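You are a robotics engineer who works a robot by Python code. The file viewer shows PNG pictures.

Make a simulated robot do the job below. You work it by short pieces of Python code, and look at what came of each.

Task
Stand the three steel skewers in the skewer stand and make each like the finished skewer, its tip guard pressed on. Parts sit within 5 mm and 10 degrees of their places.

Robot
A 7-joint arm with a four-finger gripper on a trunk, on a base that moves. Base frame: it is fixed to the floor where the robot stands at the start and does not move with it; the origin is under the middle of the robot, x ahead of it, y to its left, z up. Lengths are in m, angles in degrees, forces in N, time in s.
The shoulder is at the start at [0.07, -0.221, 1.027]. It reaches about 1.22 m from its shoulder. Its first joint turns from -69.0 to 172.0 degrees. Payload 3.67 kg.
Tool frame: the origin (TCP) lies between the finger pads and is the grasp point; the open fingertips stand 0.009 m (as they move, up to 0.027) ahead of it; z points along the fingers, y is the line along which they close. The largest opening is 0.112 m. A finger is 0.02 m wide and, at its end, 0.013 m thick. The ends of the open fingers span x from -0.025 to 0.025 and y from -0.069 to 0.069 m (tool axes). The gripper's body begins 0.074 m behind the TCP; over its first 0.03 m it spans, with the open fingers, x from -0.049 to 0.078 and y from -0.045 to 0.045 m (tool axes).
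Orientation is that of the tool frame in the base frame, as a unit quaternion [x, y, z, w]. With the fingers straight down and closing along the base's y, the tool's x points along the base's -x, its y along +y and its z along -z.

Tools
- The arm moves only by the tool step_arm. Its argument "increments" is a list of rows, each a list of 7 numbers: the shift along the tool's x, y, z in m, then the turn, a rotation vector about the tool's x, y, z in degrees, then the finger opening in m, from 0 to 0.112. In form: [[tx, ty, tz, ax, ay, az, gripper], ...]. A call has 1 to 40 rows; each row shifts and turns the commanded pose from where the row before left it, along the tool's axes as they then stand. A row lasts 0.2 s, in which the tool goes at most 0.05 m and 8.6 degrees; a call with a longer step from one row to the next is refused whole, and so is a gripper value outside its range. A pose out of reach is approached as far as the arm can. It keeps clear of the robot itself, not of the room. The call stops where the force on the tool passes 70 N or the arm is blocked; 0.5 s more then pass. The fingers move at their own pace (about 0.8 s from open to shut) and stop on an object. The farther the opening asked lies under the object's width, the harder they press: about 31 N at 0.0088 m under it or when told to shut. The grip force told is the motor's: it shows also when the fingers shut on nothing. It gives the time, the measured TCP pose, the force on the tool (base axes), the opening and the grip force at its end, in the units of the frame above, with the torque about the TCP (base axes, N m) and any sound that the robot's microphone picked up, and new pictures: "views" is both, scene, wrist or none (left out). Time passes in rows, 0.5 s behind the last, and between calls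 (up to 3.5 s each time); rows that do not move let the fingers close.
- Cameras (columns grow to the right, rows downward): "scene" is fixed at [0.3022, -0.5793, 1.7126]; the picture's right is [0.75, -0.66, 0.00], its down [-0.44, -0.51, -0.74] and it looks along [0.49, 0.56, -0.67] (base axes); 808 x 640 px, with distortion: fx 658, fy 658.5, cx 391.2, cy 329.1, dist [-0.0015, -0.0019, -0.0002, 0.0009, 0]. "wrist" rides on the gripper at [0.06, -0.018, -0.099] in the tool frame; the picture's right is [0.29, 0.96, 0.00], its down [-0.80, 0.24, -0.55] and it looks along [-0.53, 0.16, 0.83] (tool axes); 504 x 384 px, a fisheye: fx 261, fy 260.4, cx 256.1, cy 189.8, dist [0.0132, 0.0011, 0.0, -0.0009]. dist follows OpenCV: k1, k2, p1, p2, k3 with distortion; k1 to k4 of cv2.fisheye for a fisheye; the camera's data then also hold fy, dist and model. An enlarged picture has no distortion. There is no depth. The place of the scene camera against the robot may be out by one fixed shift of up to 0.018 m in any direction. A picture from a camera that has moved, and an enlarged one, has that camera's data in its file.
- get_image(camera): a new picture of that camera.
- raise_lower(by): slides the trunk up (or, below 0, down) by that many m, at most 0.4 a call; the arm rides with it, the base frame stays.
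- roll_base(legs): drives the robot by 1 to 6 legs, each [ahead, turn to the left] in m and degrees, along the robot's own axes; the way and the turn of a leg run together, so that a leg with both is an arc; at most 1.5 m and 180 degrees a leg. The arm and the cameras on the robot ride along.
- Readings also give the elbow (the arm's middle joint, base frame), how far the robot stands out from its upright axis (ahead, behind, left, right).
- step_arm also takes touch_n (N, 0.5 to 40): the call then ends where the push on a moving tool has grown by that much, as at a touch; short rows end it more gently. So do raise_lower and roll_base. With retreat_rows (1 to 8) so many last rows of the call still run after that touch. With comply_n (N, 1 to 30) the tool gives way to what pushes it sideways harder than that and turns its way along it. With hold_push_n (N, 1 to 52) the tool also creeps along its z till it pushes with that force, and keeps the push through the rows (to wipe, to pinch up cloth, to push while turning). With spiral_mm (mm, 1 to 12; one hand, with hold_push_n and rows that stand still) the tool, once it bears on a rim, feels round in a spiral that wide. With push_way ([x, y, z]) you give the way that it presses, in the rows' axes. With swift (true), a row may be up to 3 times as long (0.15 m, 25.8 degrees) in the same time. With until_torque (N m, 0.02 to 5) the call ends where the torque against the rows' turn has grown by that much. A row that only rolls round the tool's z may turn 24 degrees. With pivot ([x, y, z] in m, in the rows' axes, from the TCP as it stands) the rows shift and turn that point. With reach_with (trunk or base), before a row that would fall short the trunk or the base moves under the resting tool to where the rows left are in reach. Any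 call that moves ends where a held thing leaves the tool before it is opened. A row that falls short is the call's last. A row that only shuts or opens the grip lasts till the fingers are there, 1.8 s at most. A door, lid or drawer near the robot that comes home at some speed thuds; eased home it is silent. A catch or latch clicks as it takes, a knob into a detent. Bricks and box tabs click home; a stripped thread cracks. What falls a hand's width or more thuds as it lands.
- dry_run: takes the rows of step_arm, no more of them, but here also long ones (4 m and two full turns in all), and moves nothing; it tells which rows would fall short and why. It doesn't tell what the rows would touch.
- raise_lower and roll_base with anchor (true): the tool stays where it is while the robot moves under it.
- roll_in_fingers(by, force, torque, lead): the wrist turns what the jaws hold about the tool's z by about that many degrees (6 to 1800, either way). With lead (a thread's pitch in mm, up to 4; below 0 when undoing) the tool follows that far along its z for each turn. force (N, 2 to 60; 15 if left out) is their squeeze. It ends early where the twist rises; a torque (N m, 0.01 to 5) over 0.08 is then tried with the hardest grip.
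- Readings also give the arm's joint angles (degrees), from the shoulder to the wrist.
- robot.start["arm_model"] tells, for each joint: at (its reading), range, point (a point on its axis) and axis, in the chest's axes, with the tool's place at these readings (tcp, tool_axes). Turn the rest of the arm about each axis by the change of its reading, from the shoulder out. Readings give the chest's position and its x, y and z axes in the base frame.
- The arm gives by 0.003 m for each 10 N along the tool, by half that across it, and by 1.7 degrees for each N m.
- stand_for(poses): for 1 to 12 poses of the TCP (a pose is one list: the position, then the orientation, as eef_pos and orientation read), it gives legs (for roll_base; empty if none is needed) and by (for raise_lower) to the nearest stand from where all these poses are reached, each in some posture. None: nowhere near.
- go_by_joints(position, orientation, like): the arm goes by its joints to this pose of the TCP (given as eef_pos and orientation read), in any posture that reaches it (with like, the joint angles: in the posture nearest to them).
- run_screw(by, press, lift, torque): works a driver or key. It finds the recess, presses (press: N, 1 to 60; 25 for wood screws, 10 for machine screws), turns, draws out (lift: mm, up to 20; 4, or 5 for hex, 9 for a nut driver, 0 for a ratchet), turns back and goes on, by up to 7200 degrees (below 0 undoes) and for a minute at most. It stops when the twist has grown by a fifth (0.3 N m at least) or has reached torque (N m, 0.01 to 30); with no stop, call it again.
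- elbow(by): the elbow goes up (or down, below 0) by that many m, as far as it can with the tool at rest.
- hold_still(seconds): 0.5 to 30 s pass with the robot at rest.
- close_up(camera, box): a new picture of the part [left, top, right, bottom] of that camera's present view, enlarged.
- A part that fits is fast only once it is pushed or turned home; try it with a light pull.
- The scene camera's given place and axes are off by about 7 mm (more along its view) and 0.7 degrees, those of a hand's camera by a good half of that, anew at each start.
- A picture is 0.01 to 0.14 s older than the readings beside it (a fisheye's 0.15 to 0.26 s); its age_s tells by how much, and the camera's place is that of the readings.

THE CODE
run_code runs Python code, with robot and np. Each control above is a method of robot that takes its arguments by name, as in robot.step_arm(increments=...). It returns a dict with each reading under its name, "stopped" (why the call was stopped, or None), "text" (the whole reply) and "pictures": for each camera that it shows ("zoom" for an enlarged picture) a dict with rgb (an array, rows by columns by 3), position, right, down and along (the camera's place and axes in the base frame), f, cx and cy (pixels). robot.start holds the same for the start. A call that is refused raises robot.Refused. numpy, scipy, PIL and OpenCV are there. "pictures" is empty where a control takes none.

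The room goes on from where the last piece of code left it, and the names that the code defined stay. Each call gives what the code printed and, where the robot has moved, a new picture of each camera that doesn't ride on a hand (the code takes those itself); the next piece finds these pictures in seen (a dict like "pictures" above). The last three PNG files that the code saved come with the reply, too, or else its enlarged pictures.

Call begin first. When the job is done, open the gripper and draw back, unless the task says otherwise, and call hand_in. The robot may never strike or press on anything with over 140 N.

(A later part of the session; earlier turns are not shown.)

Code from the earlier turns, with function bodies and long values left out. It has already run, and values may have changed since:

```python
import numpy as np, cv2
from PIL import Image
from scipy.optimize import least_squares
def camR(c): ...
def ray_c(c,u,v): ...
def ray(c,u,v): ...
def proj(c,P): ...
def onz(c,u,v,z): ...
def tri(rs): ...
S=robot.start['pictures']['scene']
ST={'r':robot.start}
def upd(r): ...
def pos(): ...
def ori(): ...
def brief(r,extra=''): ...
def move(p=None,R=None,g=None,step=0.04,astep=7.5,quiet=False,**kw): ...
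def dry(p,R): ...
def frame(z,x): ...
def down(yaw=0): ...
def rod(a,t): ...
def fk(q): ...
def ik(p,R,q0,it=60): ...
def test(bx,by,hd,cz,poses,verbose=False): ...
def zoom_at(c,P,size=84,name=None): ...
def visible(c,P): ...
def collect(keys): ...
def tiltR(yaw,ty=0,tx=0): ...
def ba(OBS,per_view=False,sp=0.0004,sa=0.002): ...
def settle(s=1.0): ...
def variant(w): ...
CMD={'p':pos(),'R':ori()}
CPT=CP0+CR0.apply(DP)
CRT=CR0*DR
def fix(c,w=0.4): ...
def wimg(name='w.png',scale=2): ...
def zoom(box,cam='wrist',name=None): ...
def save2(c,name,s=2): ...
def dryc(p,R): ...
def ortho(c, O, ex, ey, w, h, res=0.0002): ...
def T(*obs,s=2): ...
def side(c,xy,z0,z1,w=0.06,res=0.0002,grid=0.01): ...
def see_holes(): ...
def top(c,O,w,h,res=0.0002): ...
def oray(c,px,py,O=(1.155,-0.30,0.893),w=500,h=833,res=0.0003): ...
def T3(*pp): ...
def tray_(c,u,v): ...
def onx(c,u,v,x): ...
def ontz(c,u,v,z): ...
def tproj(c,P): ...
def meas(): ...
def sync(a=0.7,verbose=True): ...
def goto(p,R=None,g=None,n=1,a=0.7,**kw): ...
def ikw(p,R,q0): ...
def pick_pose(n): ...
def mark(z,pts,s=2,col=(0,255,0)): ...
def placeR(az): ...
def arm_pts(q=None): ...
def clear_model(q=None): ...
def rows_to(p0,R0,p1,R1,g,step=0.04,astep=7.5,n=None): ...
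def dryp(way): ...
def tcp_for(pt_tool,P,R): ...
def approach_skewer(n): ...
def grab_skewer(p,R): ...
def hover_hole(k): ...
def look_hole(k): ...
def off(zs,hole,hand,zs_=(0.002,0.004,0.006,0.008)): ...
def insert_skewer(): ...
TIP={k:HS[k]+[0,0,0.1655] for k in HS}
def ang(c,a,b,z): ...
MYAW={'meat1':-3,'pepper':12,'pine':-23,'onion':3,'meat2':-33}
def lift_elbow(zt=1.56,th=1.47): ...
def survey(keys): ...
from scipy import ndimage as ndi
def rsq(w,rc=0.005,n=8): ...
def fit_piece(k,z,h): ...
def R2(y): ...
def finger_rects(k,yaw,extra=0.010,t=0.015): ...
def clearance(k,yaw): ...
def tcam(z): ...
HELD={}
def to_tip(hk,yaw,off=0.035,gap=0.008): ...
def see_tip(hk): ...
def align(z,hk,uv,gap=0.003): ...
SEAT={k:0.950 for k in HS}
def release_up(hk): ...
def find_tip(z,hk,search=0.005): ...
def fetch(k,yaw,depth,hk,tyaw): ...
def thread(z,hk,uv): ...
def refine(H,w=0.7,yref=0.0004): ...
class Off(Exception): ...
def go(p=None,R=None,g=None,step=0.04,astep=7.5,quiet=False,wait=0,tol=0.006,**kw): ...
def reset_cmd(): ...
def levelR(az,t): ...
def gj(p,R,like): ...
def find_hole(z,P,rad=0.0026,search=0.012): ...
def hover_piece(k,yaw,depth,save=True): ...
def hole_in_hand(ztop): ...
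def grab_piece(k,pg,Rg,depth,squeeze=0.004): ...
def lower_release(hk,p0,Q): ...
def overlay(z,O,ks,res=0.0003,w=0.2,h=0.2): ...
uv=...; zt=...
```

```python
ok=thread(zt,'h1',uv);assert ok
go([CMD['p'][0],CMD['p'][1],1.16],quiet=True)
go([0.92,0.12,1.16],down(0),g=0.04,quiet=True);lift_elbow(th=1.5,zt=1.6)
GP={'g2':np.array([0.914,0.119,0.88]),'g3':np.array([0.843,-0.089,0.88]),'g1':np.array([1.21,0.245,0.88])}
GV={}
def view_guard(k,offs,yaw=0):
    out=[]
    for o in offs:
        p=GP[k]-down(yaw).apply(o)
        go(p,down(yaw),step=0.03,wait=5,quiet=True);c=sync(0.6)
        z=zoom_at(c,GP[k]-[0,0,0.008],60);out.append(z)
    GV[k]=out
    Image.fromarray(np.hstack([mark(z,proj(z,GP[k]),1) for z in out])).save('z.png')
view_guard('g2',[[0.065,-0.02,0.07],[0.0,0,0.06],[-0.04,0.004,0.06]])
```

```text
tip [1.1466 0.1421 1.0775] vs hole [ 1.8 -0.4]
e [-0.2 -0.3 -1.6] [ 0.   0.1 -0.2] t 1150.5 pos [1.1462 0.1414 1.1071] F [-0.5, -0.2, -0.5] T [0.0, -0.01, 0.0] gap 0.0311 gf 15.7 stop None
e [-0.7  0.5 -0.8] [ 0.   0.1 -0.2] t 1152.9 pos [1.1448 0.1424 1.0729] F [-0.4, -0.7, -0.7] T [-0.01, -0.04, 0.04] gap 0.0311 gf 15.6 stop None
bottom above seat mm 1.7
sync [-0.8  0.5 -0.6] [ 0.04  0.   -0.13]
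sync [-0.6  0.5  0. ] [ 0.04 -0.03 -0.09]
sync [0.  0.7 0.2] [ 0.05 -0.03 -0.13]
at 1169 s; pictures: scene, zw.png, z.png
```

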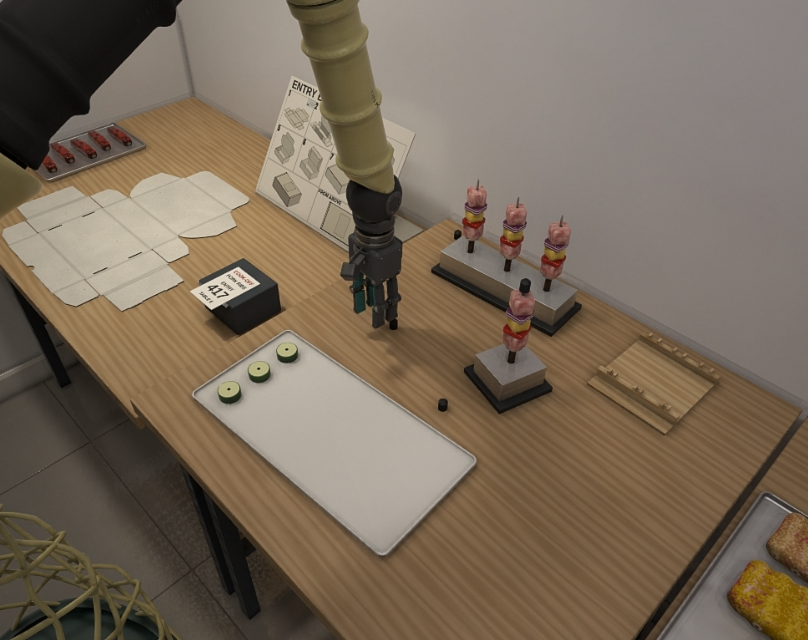

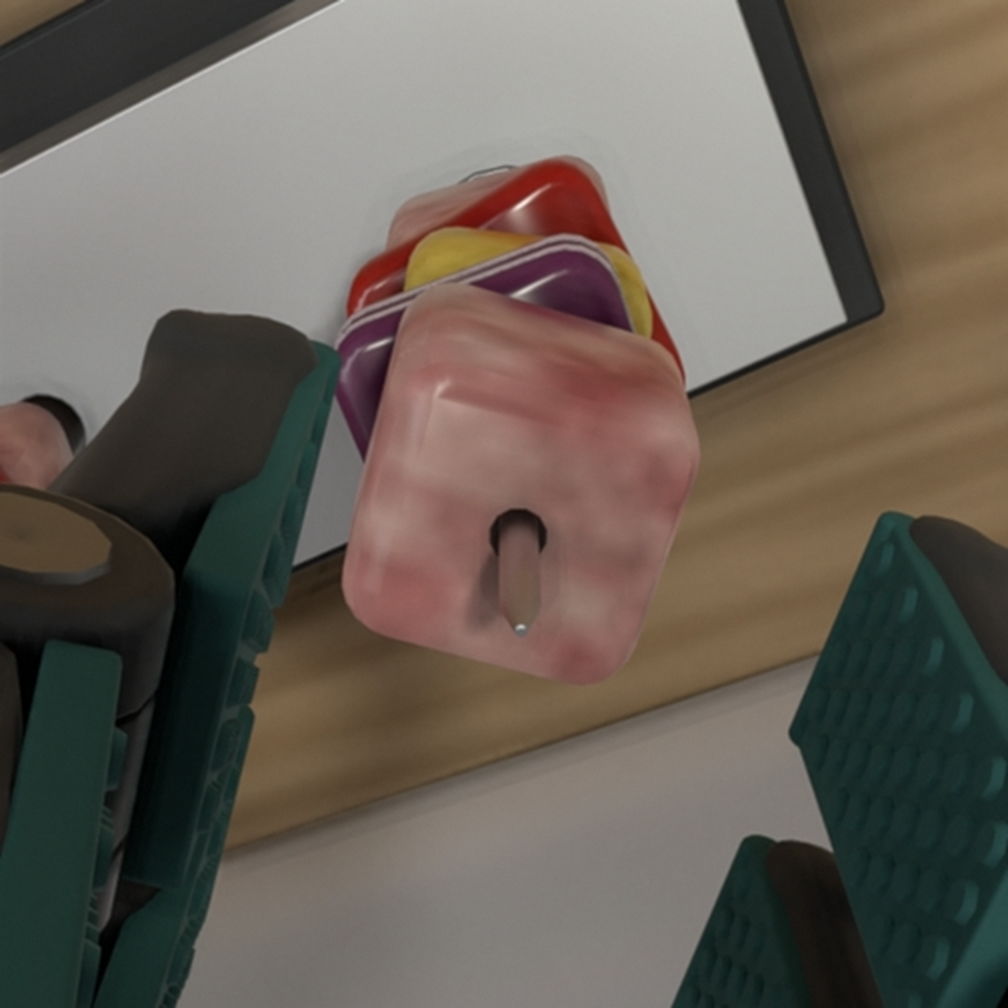

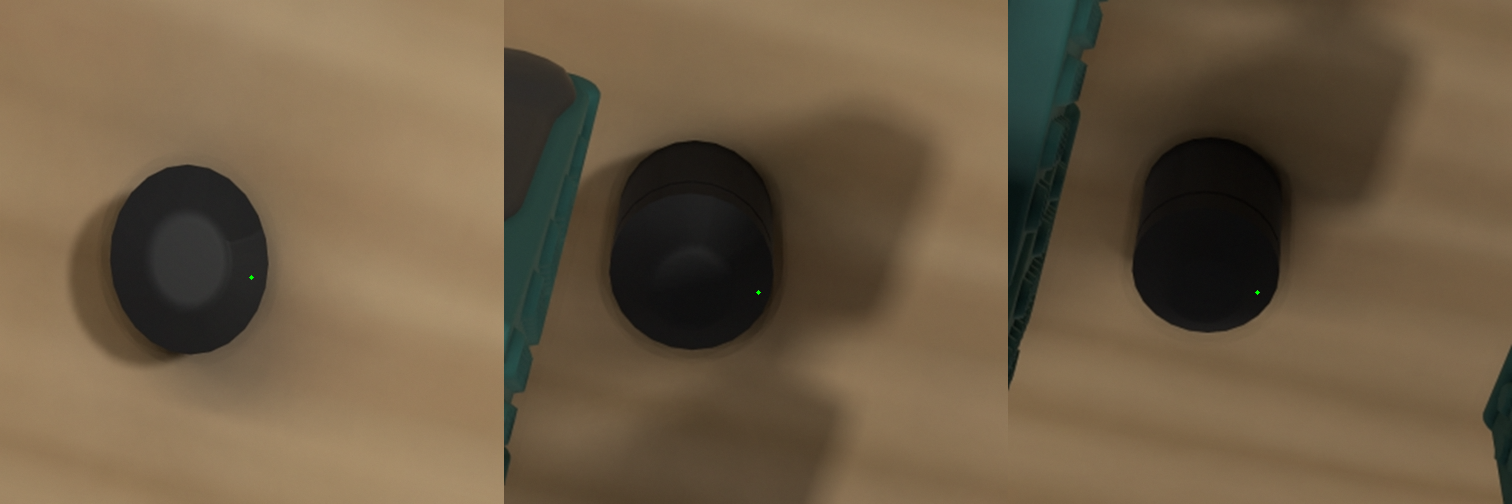

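```python
def guard_pts(P,r=0.008,h1=0.016,h2=0.020,ax=np.array([0,0,1.])):
    th=np.linspace(0,2*np.pi,48,endpoint=False);c=np.c_[np.cos(th),np.sin(th),0*th]
    return np.r_[P+r*c,P+r*c+ax*h1,P+0.004*c+ax*h2]
def guard_contour(z,P):
    im=z['rgb'].astype(float);m=((im[...,0]-im[...,2])<14)&(im.max(2)<85)&(im[...,1]-im[...,0]<8)
    m=ndi.binary_fill_holes(ndi.binary_opening(m,iterations=2));lb,n=ndi.label(m);u,v=proj(z,P)[0]
    cs=ndi.center_of_mass(m,lb,range(1,n+1));sz=ndi.sum(m,lb,range(1,n+1))
    j=min([i for i in range(n) if sz[i]>3000],key=lambda i:np.hypot(cs[i][1]-u,cs[i][0]-v))
    return max(cv2.findContours((lb==j+1).astype(np.uint8),cv2.RETR_EXTERNAL,cv2.CHAIN_APPROX_NONE)[0],key=len)[::6,0].astype(float)
def fit_guard(zs,P0,fixz=None,full=False):
    cons=[guard_contour(z,P0+[0,0,0.01]) for z in zs]
    def f(x):
        P=np.array([x[0],x[1],x[2] if fixz is None else fixz]);out=[]
        for z,cn in zip(zs,cons):
            hull=cv2.convexHull(proj(z,guard_pts(P,*(x[3:5] if full else (GRAD,GH1)))).astype(np.float32))
            out+=[cv2.pointPolygonTest(hull,(float(a),float(b)),True) for a,b in cn]
        return np.array(out)
    s=least_squares(f,np.r_[P0,GRAD,GH1],diff_step=None,x_scale=1e-3,loss='soft_l1',jac=lambda x:np.stack([(f(x+1e-4*np.eye(5)[i])-f(x-1e-4*np.eye(5)[i]))/2e-4 for i in range(5)],1))
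    print('guard',s.x,'rms px',np.sqrt(np.mean(s.fun**2)).round(2));return s.x
GRAD,GH1=0.008,0.016
x=fit_guard(GV['g2'],np.array([0.914,0.113,0.86]),full=True)
for z in GV['g2']: fit_guard([z],x[:3],fixz=x[2],full=True)
```

```text
guard [0.9146 0.1127 0.8622 0.0078 0.0159] rms px 3.06
guard [0.9145 0.1126 0.8622 0.0078 0.0151] rms px 0.35
guard [0.9149 0.1126 0.8604 0.0079 0.0155] rms px 0.39
guard [0.9141 0.1132 0.8637 0.0078 0.0158] rms px 1.04
at 1169 s; pictures: none, as the robot has not moved
```

```python
GRAD,GH1=0.0078,0.0155
def cmdcam(z):
    z=dict(z);M=(CMD['R']*CRT).as_matrix();z.update(position=CMD['p']+CMD['R'].apply(CPT),right=M[:,0],down=M[:,1],along=M[:,2]);return z
def grab_guard(P,yaw=0):
    R=down(yaw);pg=np.array([P[0],P[1],0.892])
    go(pg+[0,0,0.035],R,g=0.032,step=0.02,wait=5,quiet=True);c=sync(0.8)
    z=cmdcam(zoom_at(c,P+[0,0,0.012],60));x=fit_guard([z],P,fixz=0.862);assert np.linalg.norm(x[:2]-P[:2])<0.003
    pg[:2]=0.5*(x[:2]+P[:2])-R.apply([0,0.0003,0])[:2]
    r=go(pg,R,step=0.005,touch_n=3,wait=2);assert not r['stopped']
    za=zoom([215,115,300,200])
    go(g=0.019,wait=2,quiet=True);go(g=0.011,wait=3);r=go(g=0.002,wait=4)
    zb=zoom([215,115,300,200])
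    r=go(pg+[0,0,0.03],step=0.005,wait=3)
    zc=zoom([215,115,300,200])
    Image.fromarray(np.hstack([np.clip(z['rgb']*1.6,0,255).astype(np.uint8) for z in (za,zb,zc)])).save('z.png')
    u,v=proj(S,pos()+[0.008,0.003,-0.02])[0];zoom([u-25,v-20,u+25,v+20],'scene','z2.png')
grab_guard(np.array([0.9146,0.1127,0.862]))
```

```text
sync [-0.2  0.1  0.3] [ 0.12 -0.05 -0.05]
guard [0.9146 0.1129 0.862  0.0078 0.0155] rms px 1.1
e [ 0.1  0.4 -1.4] [ 0.1  0.  -0.1] t 1173.3 pos [0.9147 0.1129 0.8906] F [0.0, -0.4, 0.1] T [0.01, 0.0, -0.03] gap 0.0323 gf 0.0 stop None
e [ 0.2  0.3 -1.5] [-0.1  0.3  0.2] t 1175.5 pos [0.9148 0.1128 0.8905] F [1.1, 0.5, -0.3] T [0.0, 0.02, 0.01] gap 0.0119 gf 1.7 stop None
e [2.2 0.2 0.4] [-0.1  0.5  0.2] t 1176.9 pos [0.9168 0.1127 0.8924] F [-0.6, -0.4, 0.7] T [0.01, -0.02, 0.03] gap 0.0118 gf 28.9 stop None
e [ 0.  -0.1 -0.7] [-0.1  0.5  0.2] t 1179.0 pos [0.9146 0.1124 0.9213] F [0.0, 0.0, -0.4] T [0.01, 0.01, 0.0] gap 0.0118 gf 27.9 stop None
at 1179 s; pictures: scene, z.png, z2.png
```

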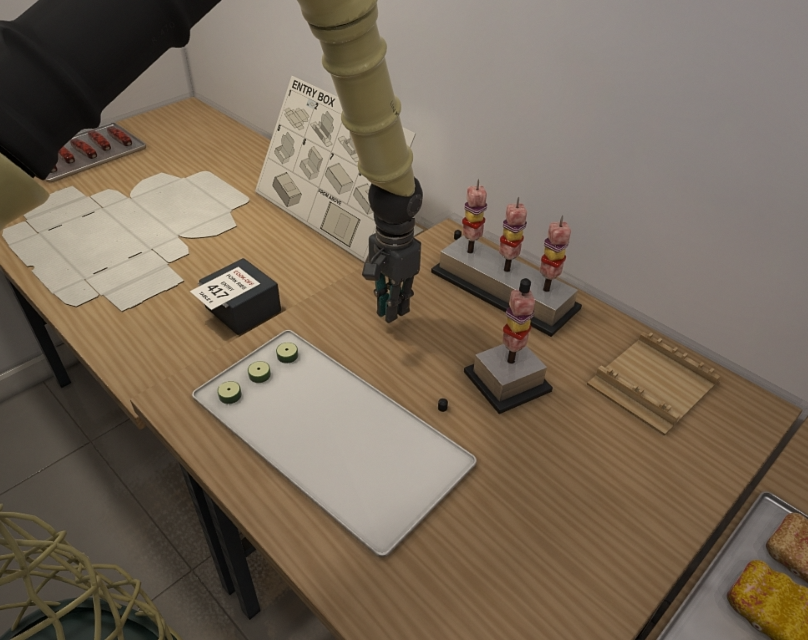

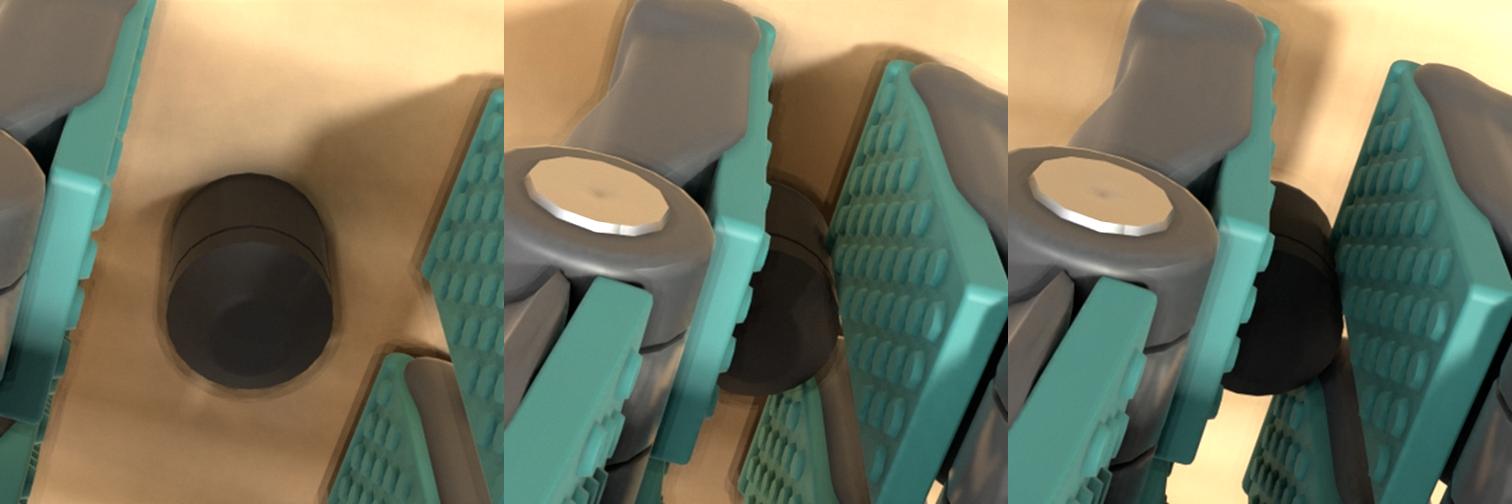

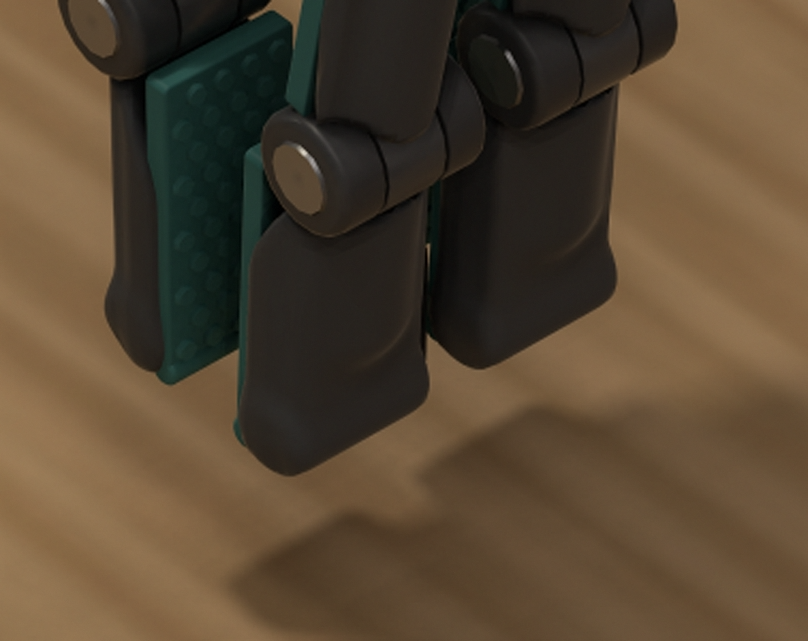

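```python
def guard_overlay(G,name='z.png'):
    z=tcam(zoom([215,115,300,200]));im=np.clip(z['rgb']*1.8,0,255).astype(np.uint8)
    hull=cv2.convexHull(proj(z,guard_pts(np.array(G),GRAD,GH1,0.020,np.array([0,0,-1.]))).astype(np.float32))[:,0]
    Image.fromarray(mark(dict(rgb=im),hull)).save(name);return z
def guard_to_tip(hk,yaw=35):
    HELD.update(k='g',H=np.array([0.0,0.0004,0.010]))
    z=to_tip(hk,yaw,off=0.030)
    uv,sc=find_tip(z,hk);print('tip found',uv,round(sc,1))
    im=z['rgb'].copy();cv2.circle(im,uv,14,(0,255,0),1);Image.fromarray(im).save('tip.png')
    return z,uv
zg=guard_overlay([0,0.0004,0.030])
zt,uv=guard_to_tip('h3')
```

```text
sync [ 1.8  1.1 -1. ] [0.04 0.25 0.11]
[115.4, 33.5, -3.4, 49.2, -11.9, -63.0, -31.8] [0.7509, -0.0377, 1.5263]
expected px [[242.0697 261.6854]]
tip found (255, 255) 27.0
at 1190 s; pictures: scene, z.png, tip.png
```

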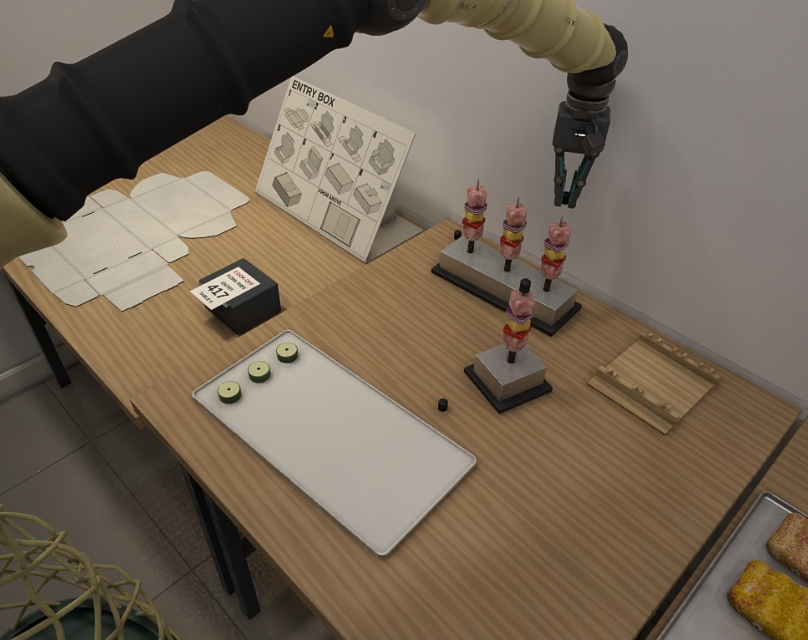

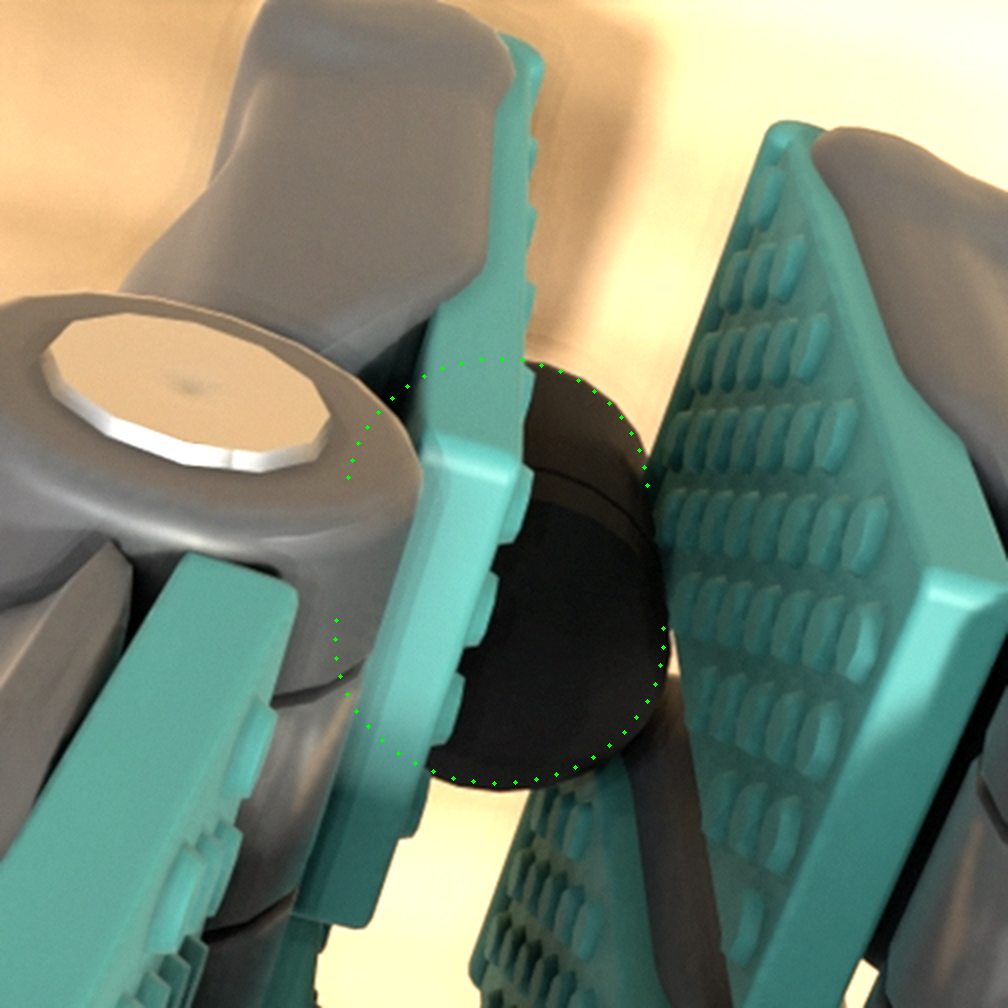

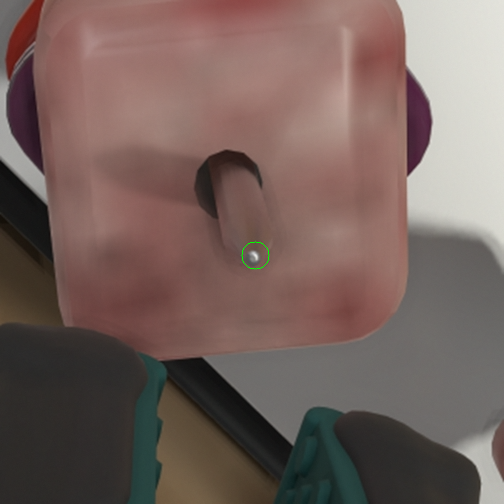

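```python
p0,Q=align(zt,'h3',(254,257))
def slot_view(hk,name='z2.png'):
    u,v=proj(S,TIP[hk]+[0.008,0.003,0.003])[0];z=zoom([u-22,v-18,u+22,v+18],'scene');Image.fromarray(np.clip(z['rgb']*1.6,0,255).astype(np.uint8)).save(name);return z
slot_view('h3','z.png')
for d in (0.002,0.005,0.008,0.011):
    r=go(p0-[0,0,d],step=0.001,touch_n=3,wait=3);print('   depth',((p0[2]-pos()[2])*1e3).round(1))
    if r['stopped']:break
slot_view('h3');
```

```text
tip [ 1.1681 -0.0354  1.0775] vs hole [-0.9  0.3]
e [ 0.3 -0.3  0.3] [0.  0.3 0.2] t 1194.7 pos [ 1.1686 -0.036   1.1058] F [-0.5, -0.8, -0.1] T [-0.02, 0.01, -0.01] gap 0.0118 gf 28.0 stop None
   depth 1.7
e [ 0.1  1.4 -1.3] [0.  0.3 0.2] t 1196.1 pos [ 1.1684 -0.0343  1.1012] F [0.6, -0.4, 0.8] T [-0.01, -0.02, 0.01] gap 0.0118 gf 28.5 stop None
   depth 6.3
e [-0.4  0.  -0.7] [0.  0.3 0.2] t 1197.7 pos [ 1.1679 -0.0357  1.0988] F [-0.3, -0.1, 0.4] T [-0.02, -0.01, 0.0] gap 0.0118 gf 28.2 stop None
   depth 8.7
e [ 0.3  0.5 -0.4] [0.  0.3 0.2] t 1199.1 pos [ 1.1686 -0.0352  1.0961] F [0.3, 0.4, -0.4] T [-0.02, -0.01, 0.0] gap 0.0118 gf 28.1 stop None
   depth 11.4
at 1199 s; pictures: scene, z.png, z2.png
```

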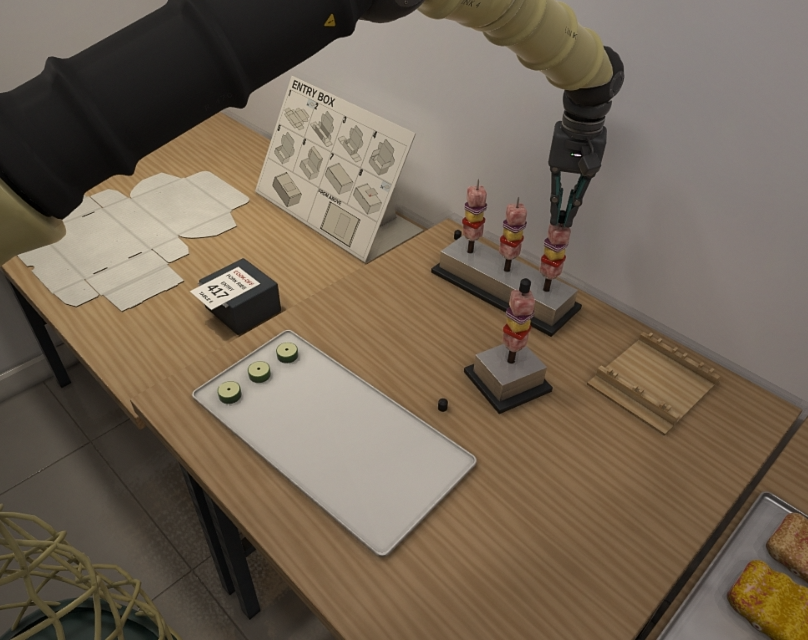

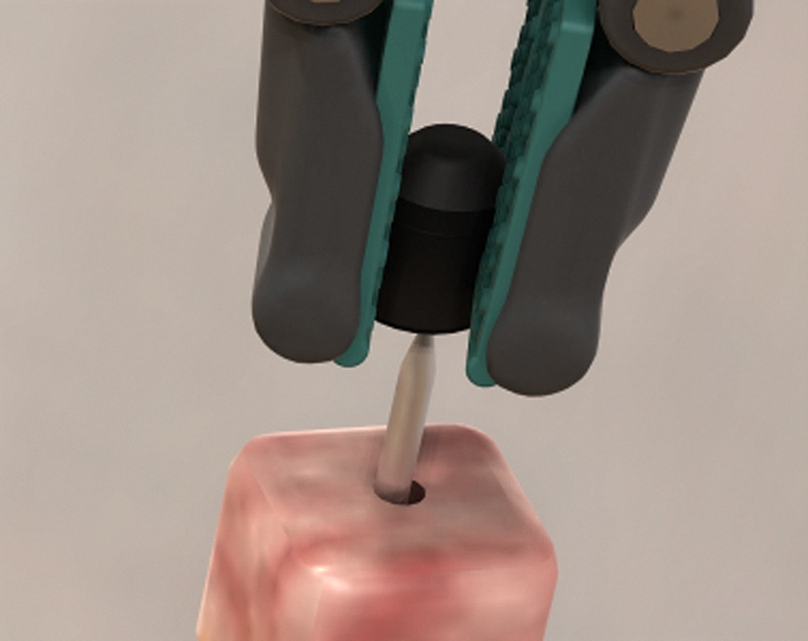

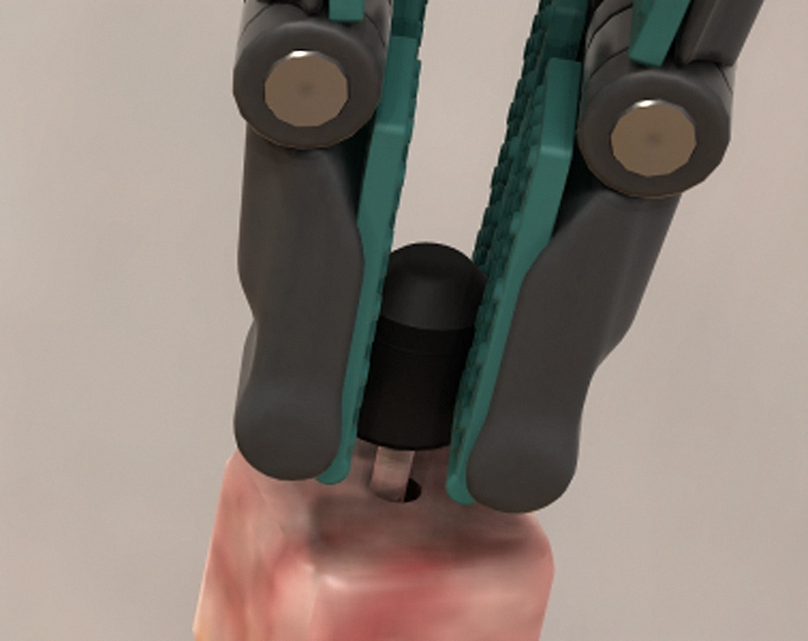

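```python
def sound(r): return [l for l in r['text'].split('\n') if 'sound' in l.lower() or 'click' in l.lower() or 'heard' in l.lower()]
def press(p0,d0,fmax=14,dmax=0.020):
    d=d0
    while d<dmax:
        d+=0.001
        r=go(p0-[0,0,d],step=0.001,wait=3,quiet=True,tol=0.012)
        print('cmd %.0f real %.1f'%(d*1e3,(p0[2]-pos()[2])*1e3),r['wrist_force'],r['finger_gap'],sound(r))
        if r['wrist_force'][2]>fmax: break
    return d
d=press(p0,0.011)
slot_view('h3');
```

```text
cmd 12 real 11.4 [0.6, -0.1, -0.4] 0.0118 []
cmd 13 real 11.7 [1.1, 0.5, 2.3] 0.0118 ['heard: snap']
cmd 14 real 12.8 [0.5, 0.0, 3.0] 0.0118 []
cmd 15 real 12.0 [0.5, 0.4, 4.9] 0.0118 []
cmd 16 real 12.3 [0.4, 0.0, 7.2] 0.0118 []
cmd 17 real 12.3 [0.1, 0.1, 9.2] 0.0118 []
cmd 18 real 12.4 [-0.7, -0.3, 10.7] 0.0118 []
cmd 19 real 12.4 [-0.7, -0.1, 12.8] 0.0118 []
cmd 20 real 12.4 [-1.1, -0.2, 14.2] 0.0118 []
at 1208 s; pictures: scene, z2.png
```

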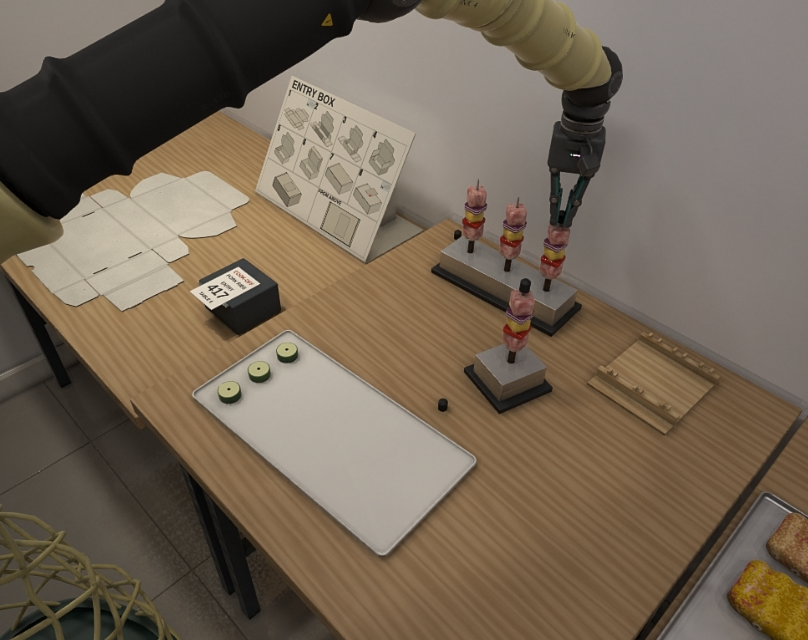

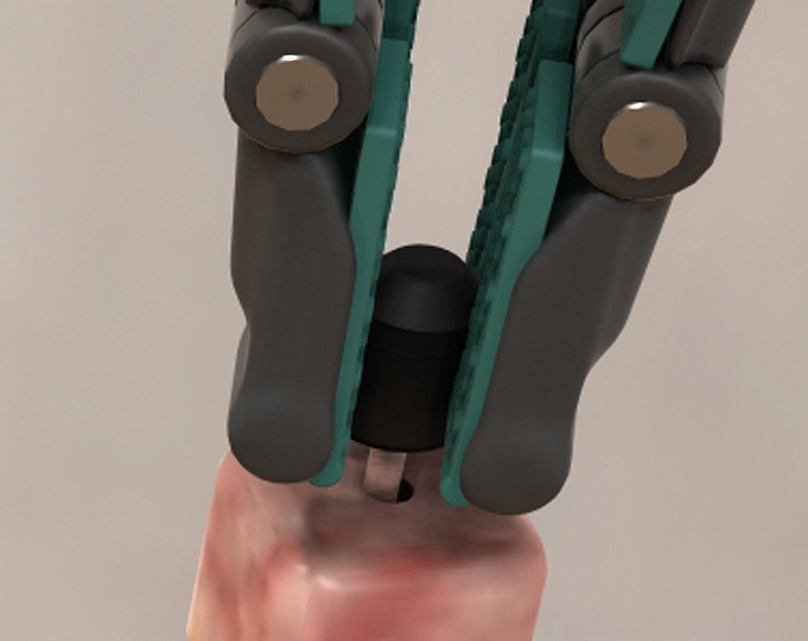

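```python
def pull_test_release(hk,p0):
    go(p0-[0,0,0.0125],step=0.002,wait=3,quiet=True,tol=0.012)
    u,v=proj(S,TIP[hk]+[0.008,0.003,-0.06])[0];box=[u-30,v-55,u+30,v+55]
    za=zoom(box,'scene')
    r=go(p0-[0,0,0.009],step=0.001,wait=4,touch_n=4);print(sound(r))
    zb=zoom(box,'scene')
    r=go(p0-[0,0,0.0135],step=0.001,wait=3)
    go(g=0.03,wait=4,quiet=True)
    r=go(CMD['p']+[0,0,0.05],step=0.01,wait=2,quiet=True);print(sound(r))
    zc=zoom(box,'scene')
    im=np.hstack([z['rgb'][:,230:580] for z in (za,zb,zc)]).copy()
    for y in range(0,640,40): im[y,::6]=(0,255,0)
    Image.fromarray(im).save('pull.png')
    go([CMD['p'][0],CMD['p'][1],1.16],quiet=True)
pull_test_release('h3',p0)
go([0.88,0.0,1.16],down(0),g=0.04,quiet=True);lift_elbow(th=1.5,zt=1.6)
GP['g3']=np.array([0.843,-0.092,0.882])
go([0.84,-0.06,1.05],quiet=True)
view_guard('g3',[[0.03,-0.01,0.07],[0.0,0,0.06]])
x=fit_guard(GV['g3'],np.array([0.843,-0.092,0.862]),fixz=0.862)
```

```text
e [-0.3  0.4 -0.6] [0.1 0.1 0. ] t 1211.7 pos [ 1.168  -0.0353  1.0979] F [0.0, 0.0, -0.9] T [-0.02, 0.02, -0.02] gap 0.0118 gf 28.4 stop None
[]
e [-0.5  1.2  1.6] [-0.   0.1  0. ] t 1213.4 pos [ 1.1678 -0.0345  1.0956] F [-0.1, 0.1, 2.0] T [-0.03, -0.02, 0.0] gap 0.0118 gf 28.1 stop None
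[]
sync [-0.  -1.1  0.1] [-0.17 -0.19  0.11]
sync [-0.5  1.   0.6] [-0.16 -0.16  0.11]
guard [ 0.8478 -0.0907  0.862   0.0078  0.0155] rms px 4.86
at 1227 s; pictures: scene, pull.png, z.png
```

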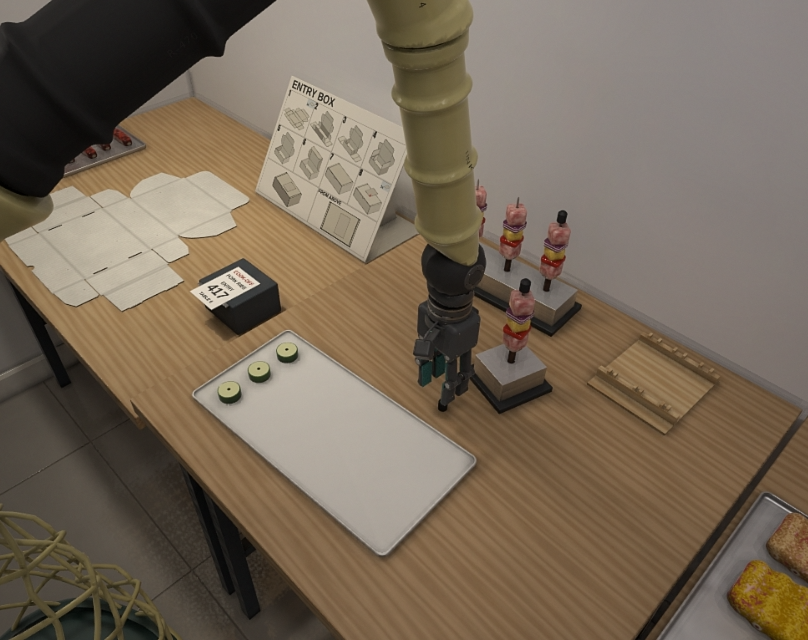

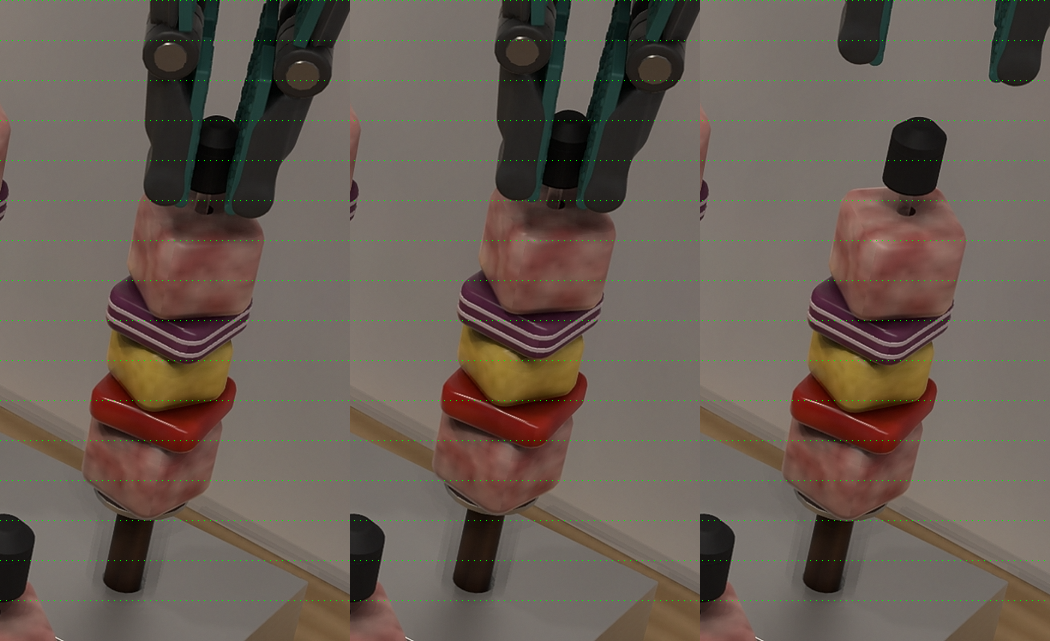

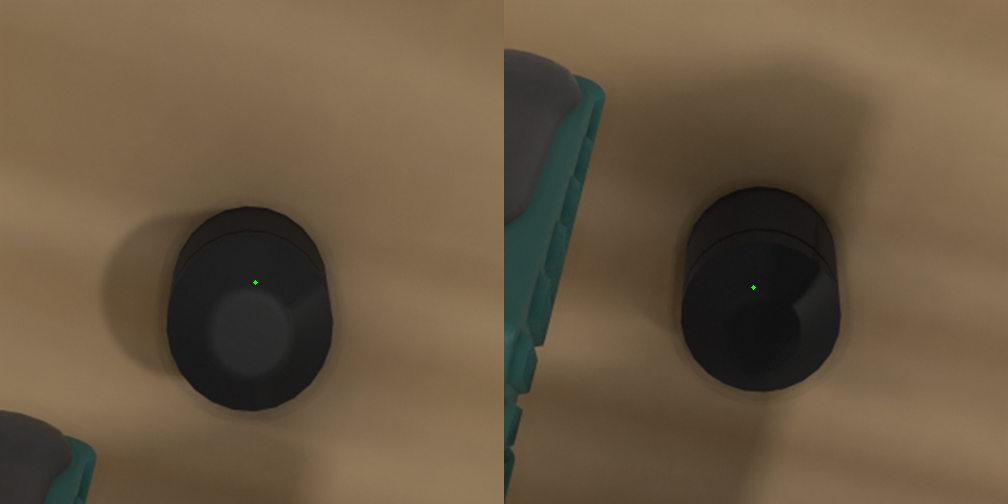

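```python
grab_guard(np.array([0.8478,-0.0907,0.862]))
assert 0.010<ST['r']['finger_gap']<0.014
zg=guard_overlay([0,0.0004,0.030])
zt,uv=guard_to_tip('h2',yaw=38)
```

```text
sync [ 0.1 -0.9 -0.2] [0.14 0.32 0.06]
guard [ 0.8479 -0.0907  0.862   0.0078  0.0155] rms px 1.45
e [-0.4  0.7 -1.1] [-0.1  0.   0.1] t 1230.8 pos [ 0.8475 -0.0903  0.8909] F [-0.5, 0.1, 0.6] T [-0.01, 0.01, -0.03] gap 0.0318 gf 0.1 stop None
e [-0.2  0.8 -1.1] [-0.1  0.1  0.1] t 1233.0 pos [ 0.8477 -0.0902  0.8909] F [-0.3, 0.4, 0.0] T [0.0, 0.05, -0.02] gap 0.012 gf 3.8 stop None
e [-0.1  0.7 -1.1] [-0.1  0.1  0.1] t 1234.4 pos [ 0.8478 -0.0903  0.8909] F [-0.9, 0.0, 0.2] T [0.0, -0.02, 0.0] gap 0.0116 gf 29.8 stop None
e [-0.6 -0.4 -0.3] [-0.1  0.1  0.1] t 1236.5 pos [ 0.8473 -0.0914  0.9217] F [0.5, 0.2, 0.4] T [0.01, 0.0, -0.01] gap 0.0116 gf 29.6 stop None
sync [ 1.4 -0.1 -1.2] [ 0.03 -0.03 -0.29]
[116.5, 28.7, -1.1, 53.5, -13.2, -60.6, -28.3] [0.747, 0.0079, 1.5428]
expected px [[249.4697 261.6854]]
tip found (251, 260) 29.1
at 1248 s; pictures: scene, z2.png, z.png, tip.png
```

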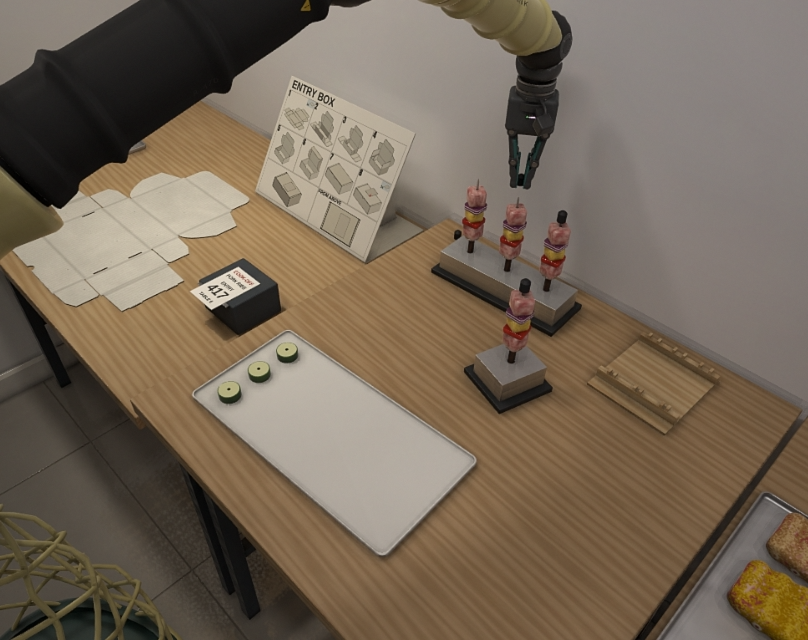

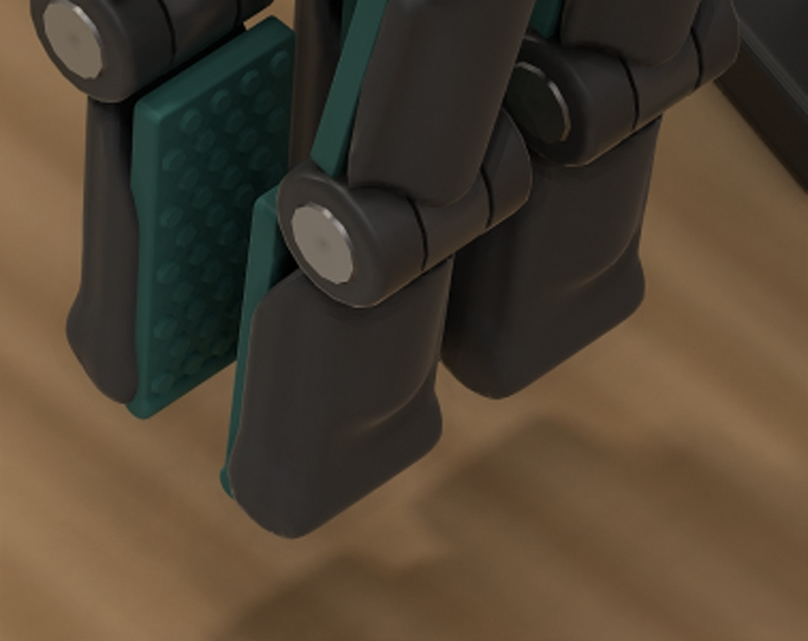

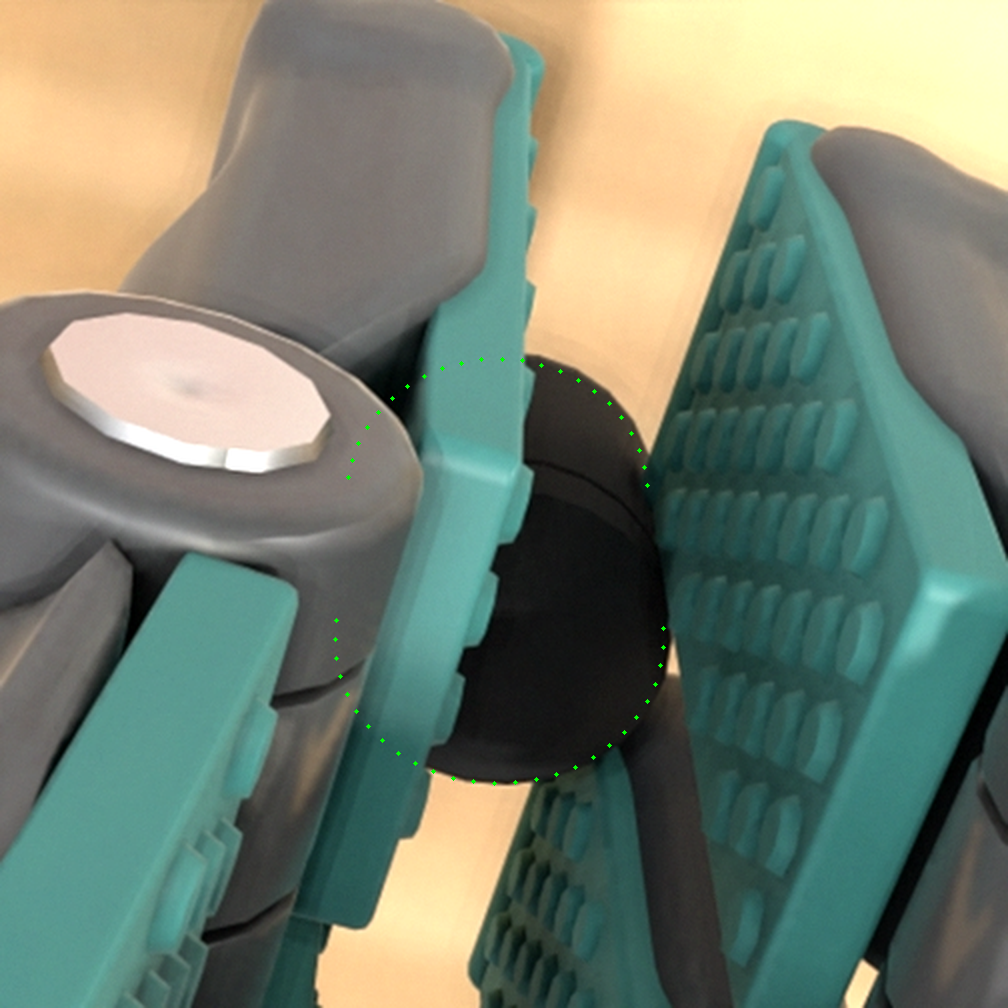

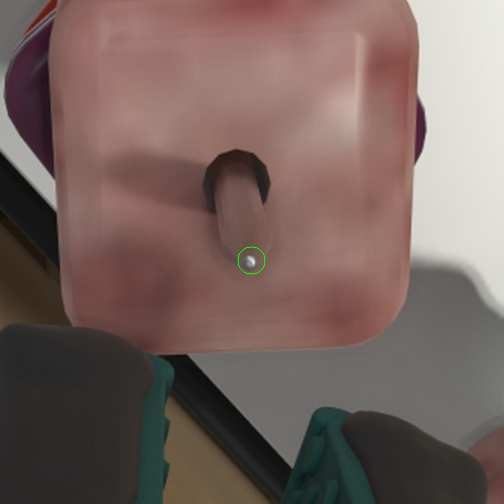

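```python
def put_guard(z,hk,uv):
    p0,Q=align(z,hk,uv)
    r=go(p0-[0,0,0.009],step=0.001,touch_n=3,wait=3);print('   depth',((p0[2]-pos()[2])*1e3).round(1))
    if r['stopped']: slot_view(hk);return False
    press(p0,0.009,fmax=12)
    slot_view(hk)
    assert p0[2]-pos()[2]>0.0105
    pull_test_release(hk,p0);return True
ok=put_guard(zt,'h2',(250,262))
for p,R in [([1.21,0.245,0.892],down(0)),([1.21,0.245,0.95],down(0)),([1.19,0.245,1.0],down(0))]:
    q,e,ps=ikw(p,R,ST['r']['joint angles']);print(q.round(0),round(e,4))
```

```text
tip [1.1565 0.0537 1.0775] vs hole [-0.  0.]
e [-0.7  0.8  0. ] [0.  0.  0.2] t 1253.3 pos [1.156  0.0542 1.0985] F [-0.9, 0.4, 0.3] T [0.02, 0.01, -0.03] gap 0.0116 gf 29.9 stop None
   depth 9.0
cmd 10 real 8.8 [-0.3, -0.2, 0.1] 0.0116 []
cmd 11 real 10.1 [0.2, 0.5, -0.3] 0.0116 []
cmd 12 real 10.0 [0.3, 0.1, -0.3] 0.0116 []
cmd 13 real 10.9 [0.6, 0.0, 0.4] 0.0116 []
cmd 14 real 11.2 [-0.3, -0.1, 3.8] 0.0116 ['heard: snap']
cmd 15 real 11.3 [0.2, 0.5, 4.8] 0.0116 []
cmd 16 real 11.3 [0.2, 0.3, 6.8] 0.0116 []
cmd 17 real 11.3 [0.1, -0.2, 8.3] 0.0116 []
cmd 18 real 11.3 [0.2, 0.2, 8.0] 0.0116 []
cmd 19 real 11.3 [-0.8, 0.1, 11.4] 0.0116 []
cmd 20 real 11.4 [0.2, 0.0, 13.7] 0.0116 []
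e [ 0.3 -0.5  1.1] [0.  0.  0.2] t 1267.7 pos [1.157  0.0529 1.0996] F [-0.3, 0.0, -0.9] T [0.01, -0.01, -0.01] gap 0.0116 gf 29.0 stop None
[]
e [-0.5  1.   2.8] [0.  0.  0.2] t 1269.4 pos [1.1562 0.0544 1.0968] F [-1.0, -0.8, 2.0] T [-0.02, 0.02, 0.0] gap 0.0116 gf 29.3 stop None
[]
[ 76.  16.   5.   2.  -1. -74.  14.] 0.0164
[ 84.  16.   3.  12.  -1. -72.  14.] 0.0
[ 99.  17.   2.  36.  -5. -63.  16.] 0.0
at 1273 s; pictures: scene, z2.png, pull.png
```

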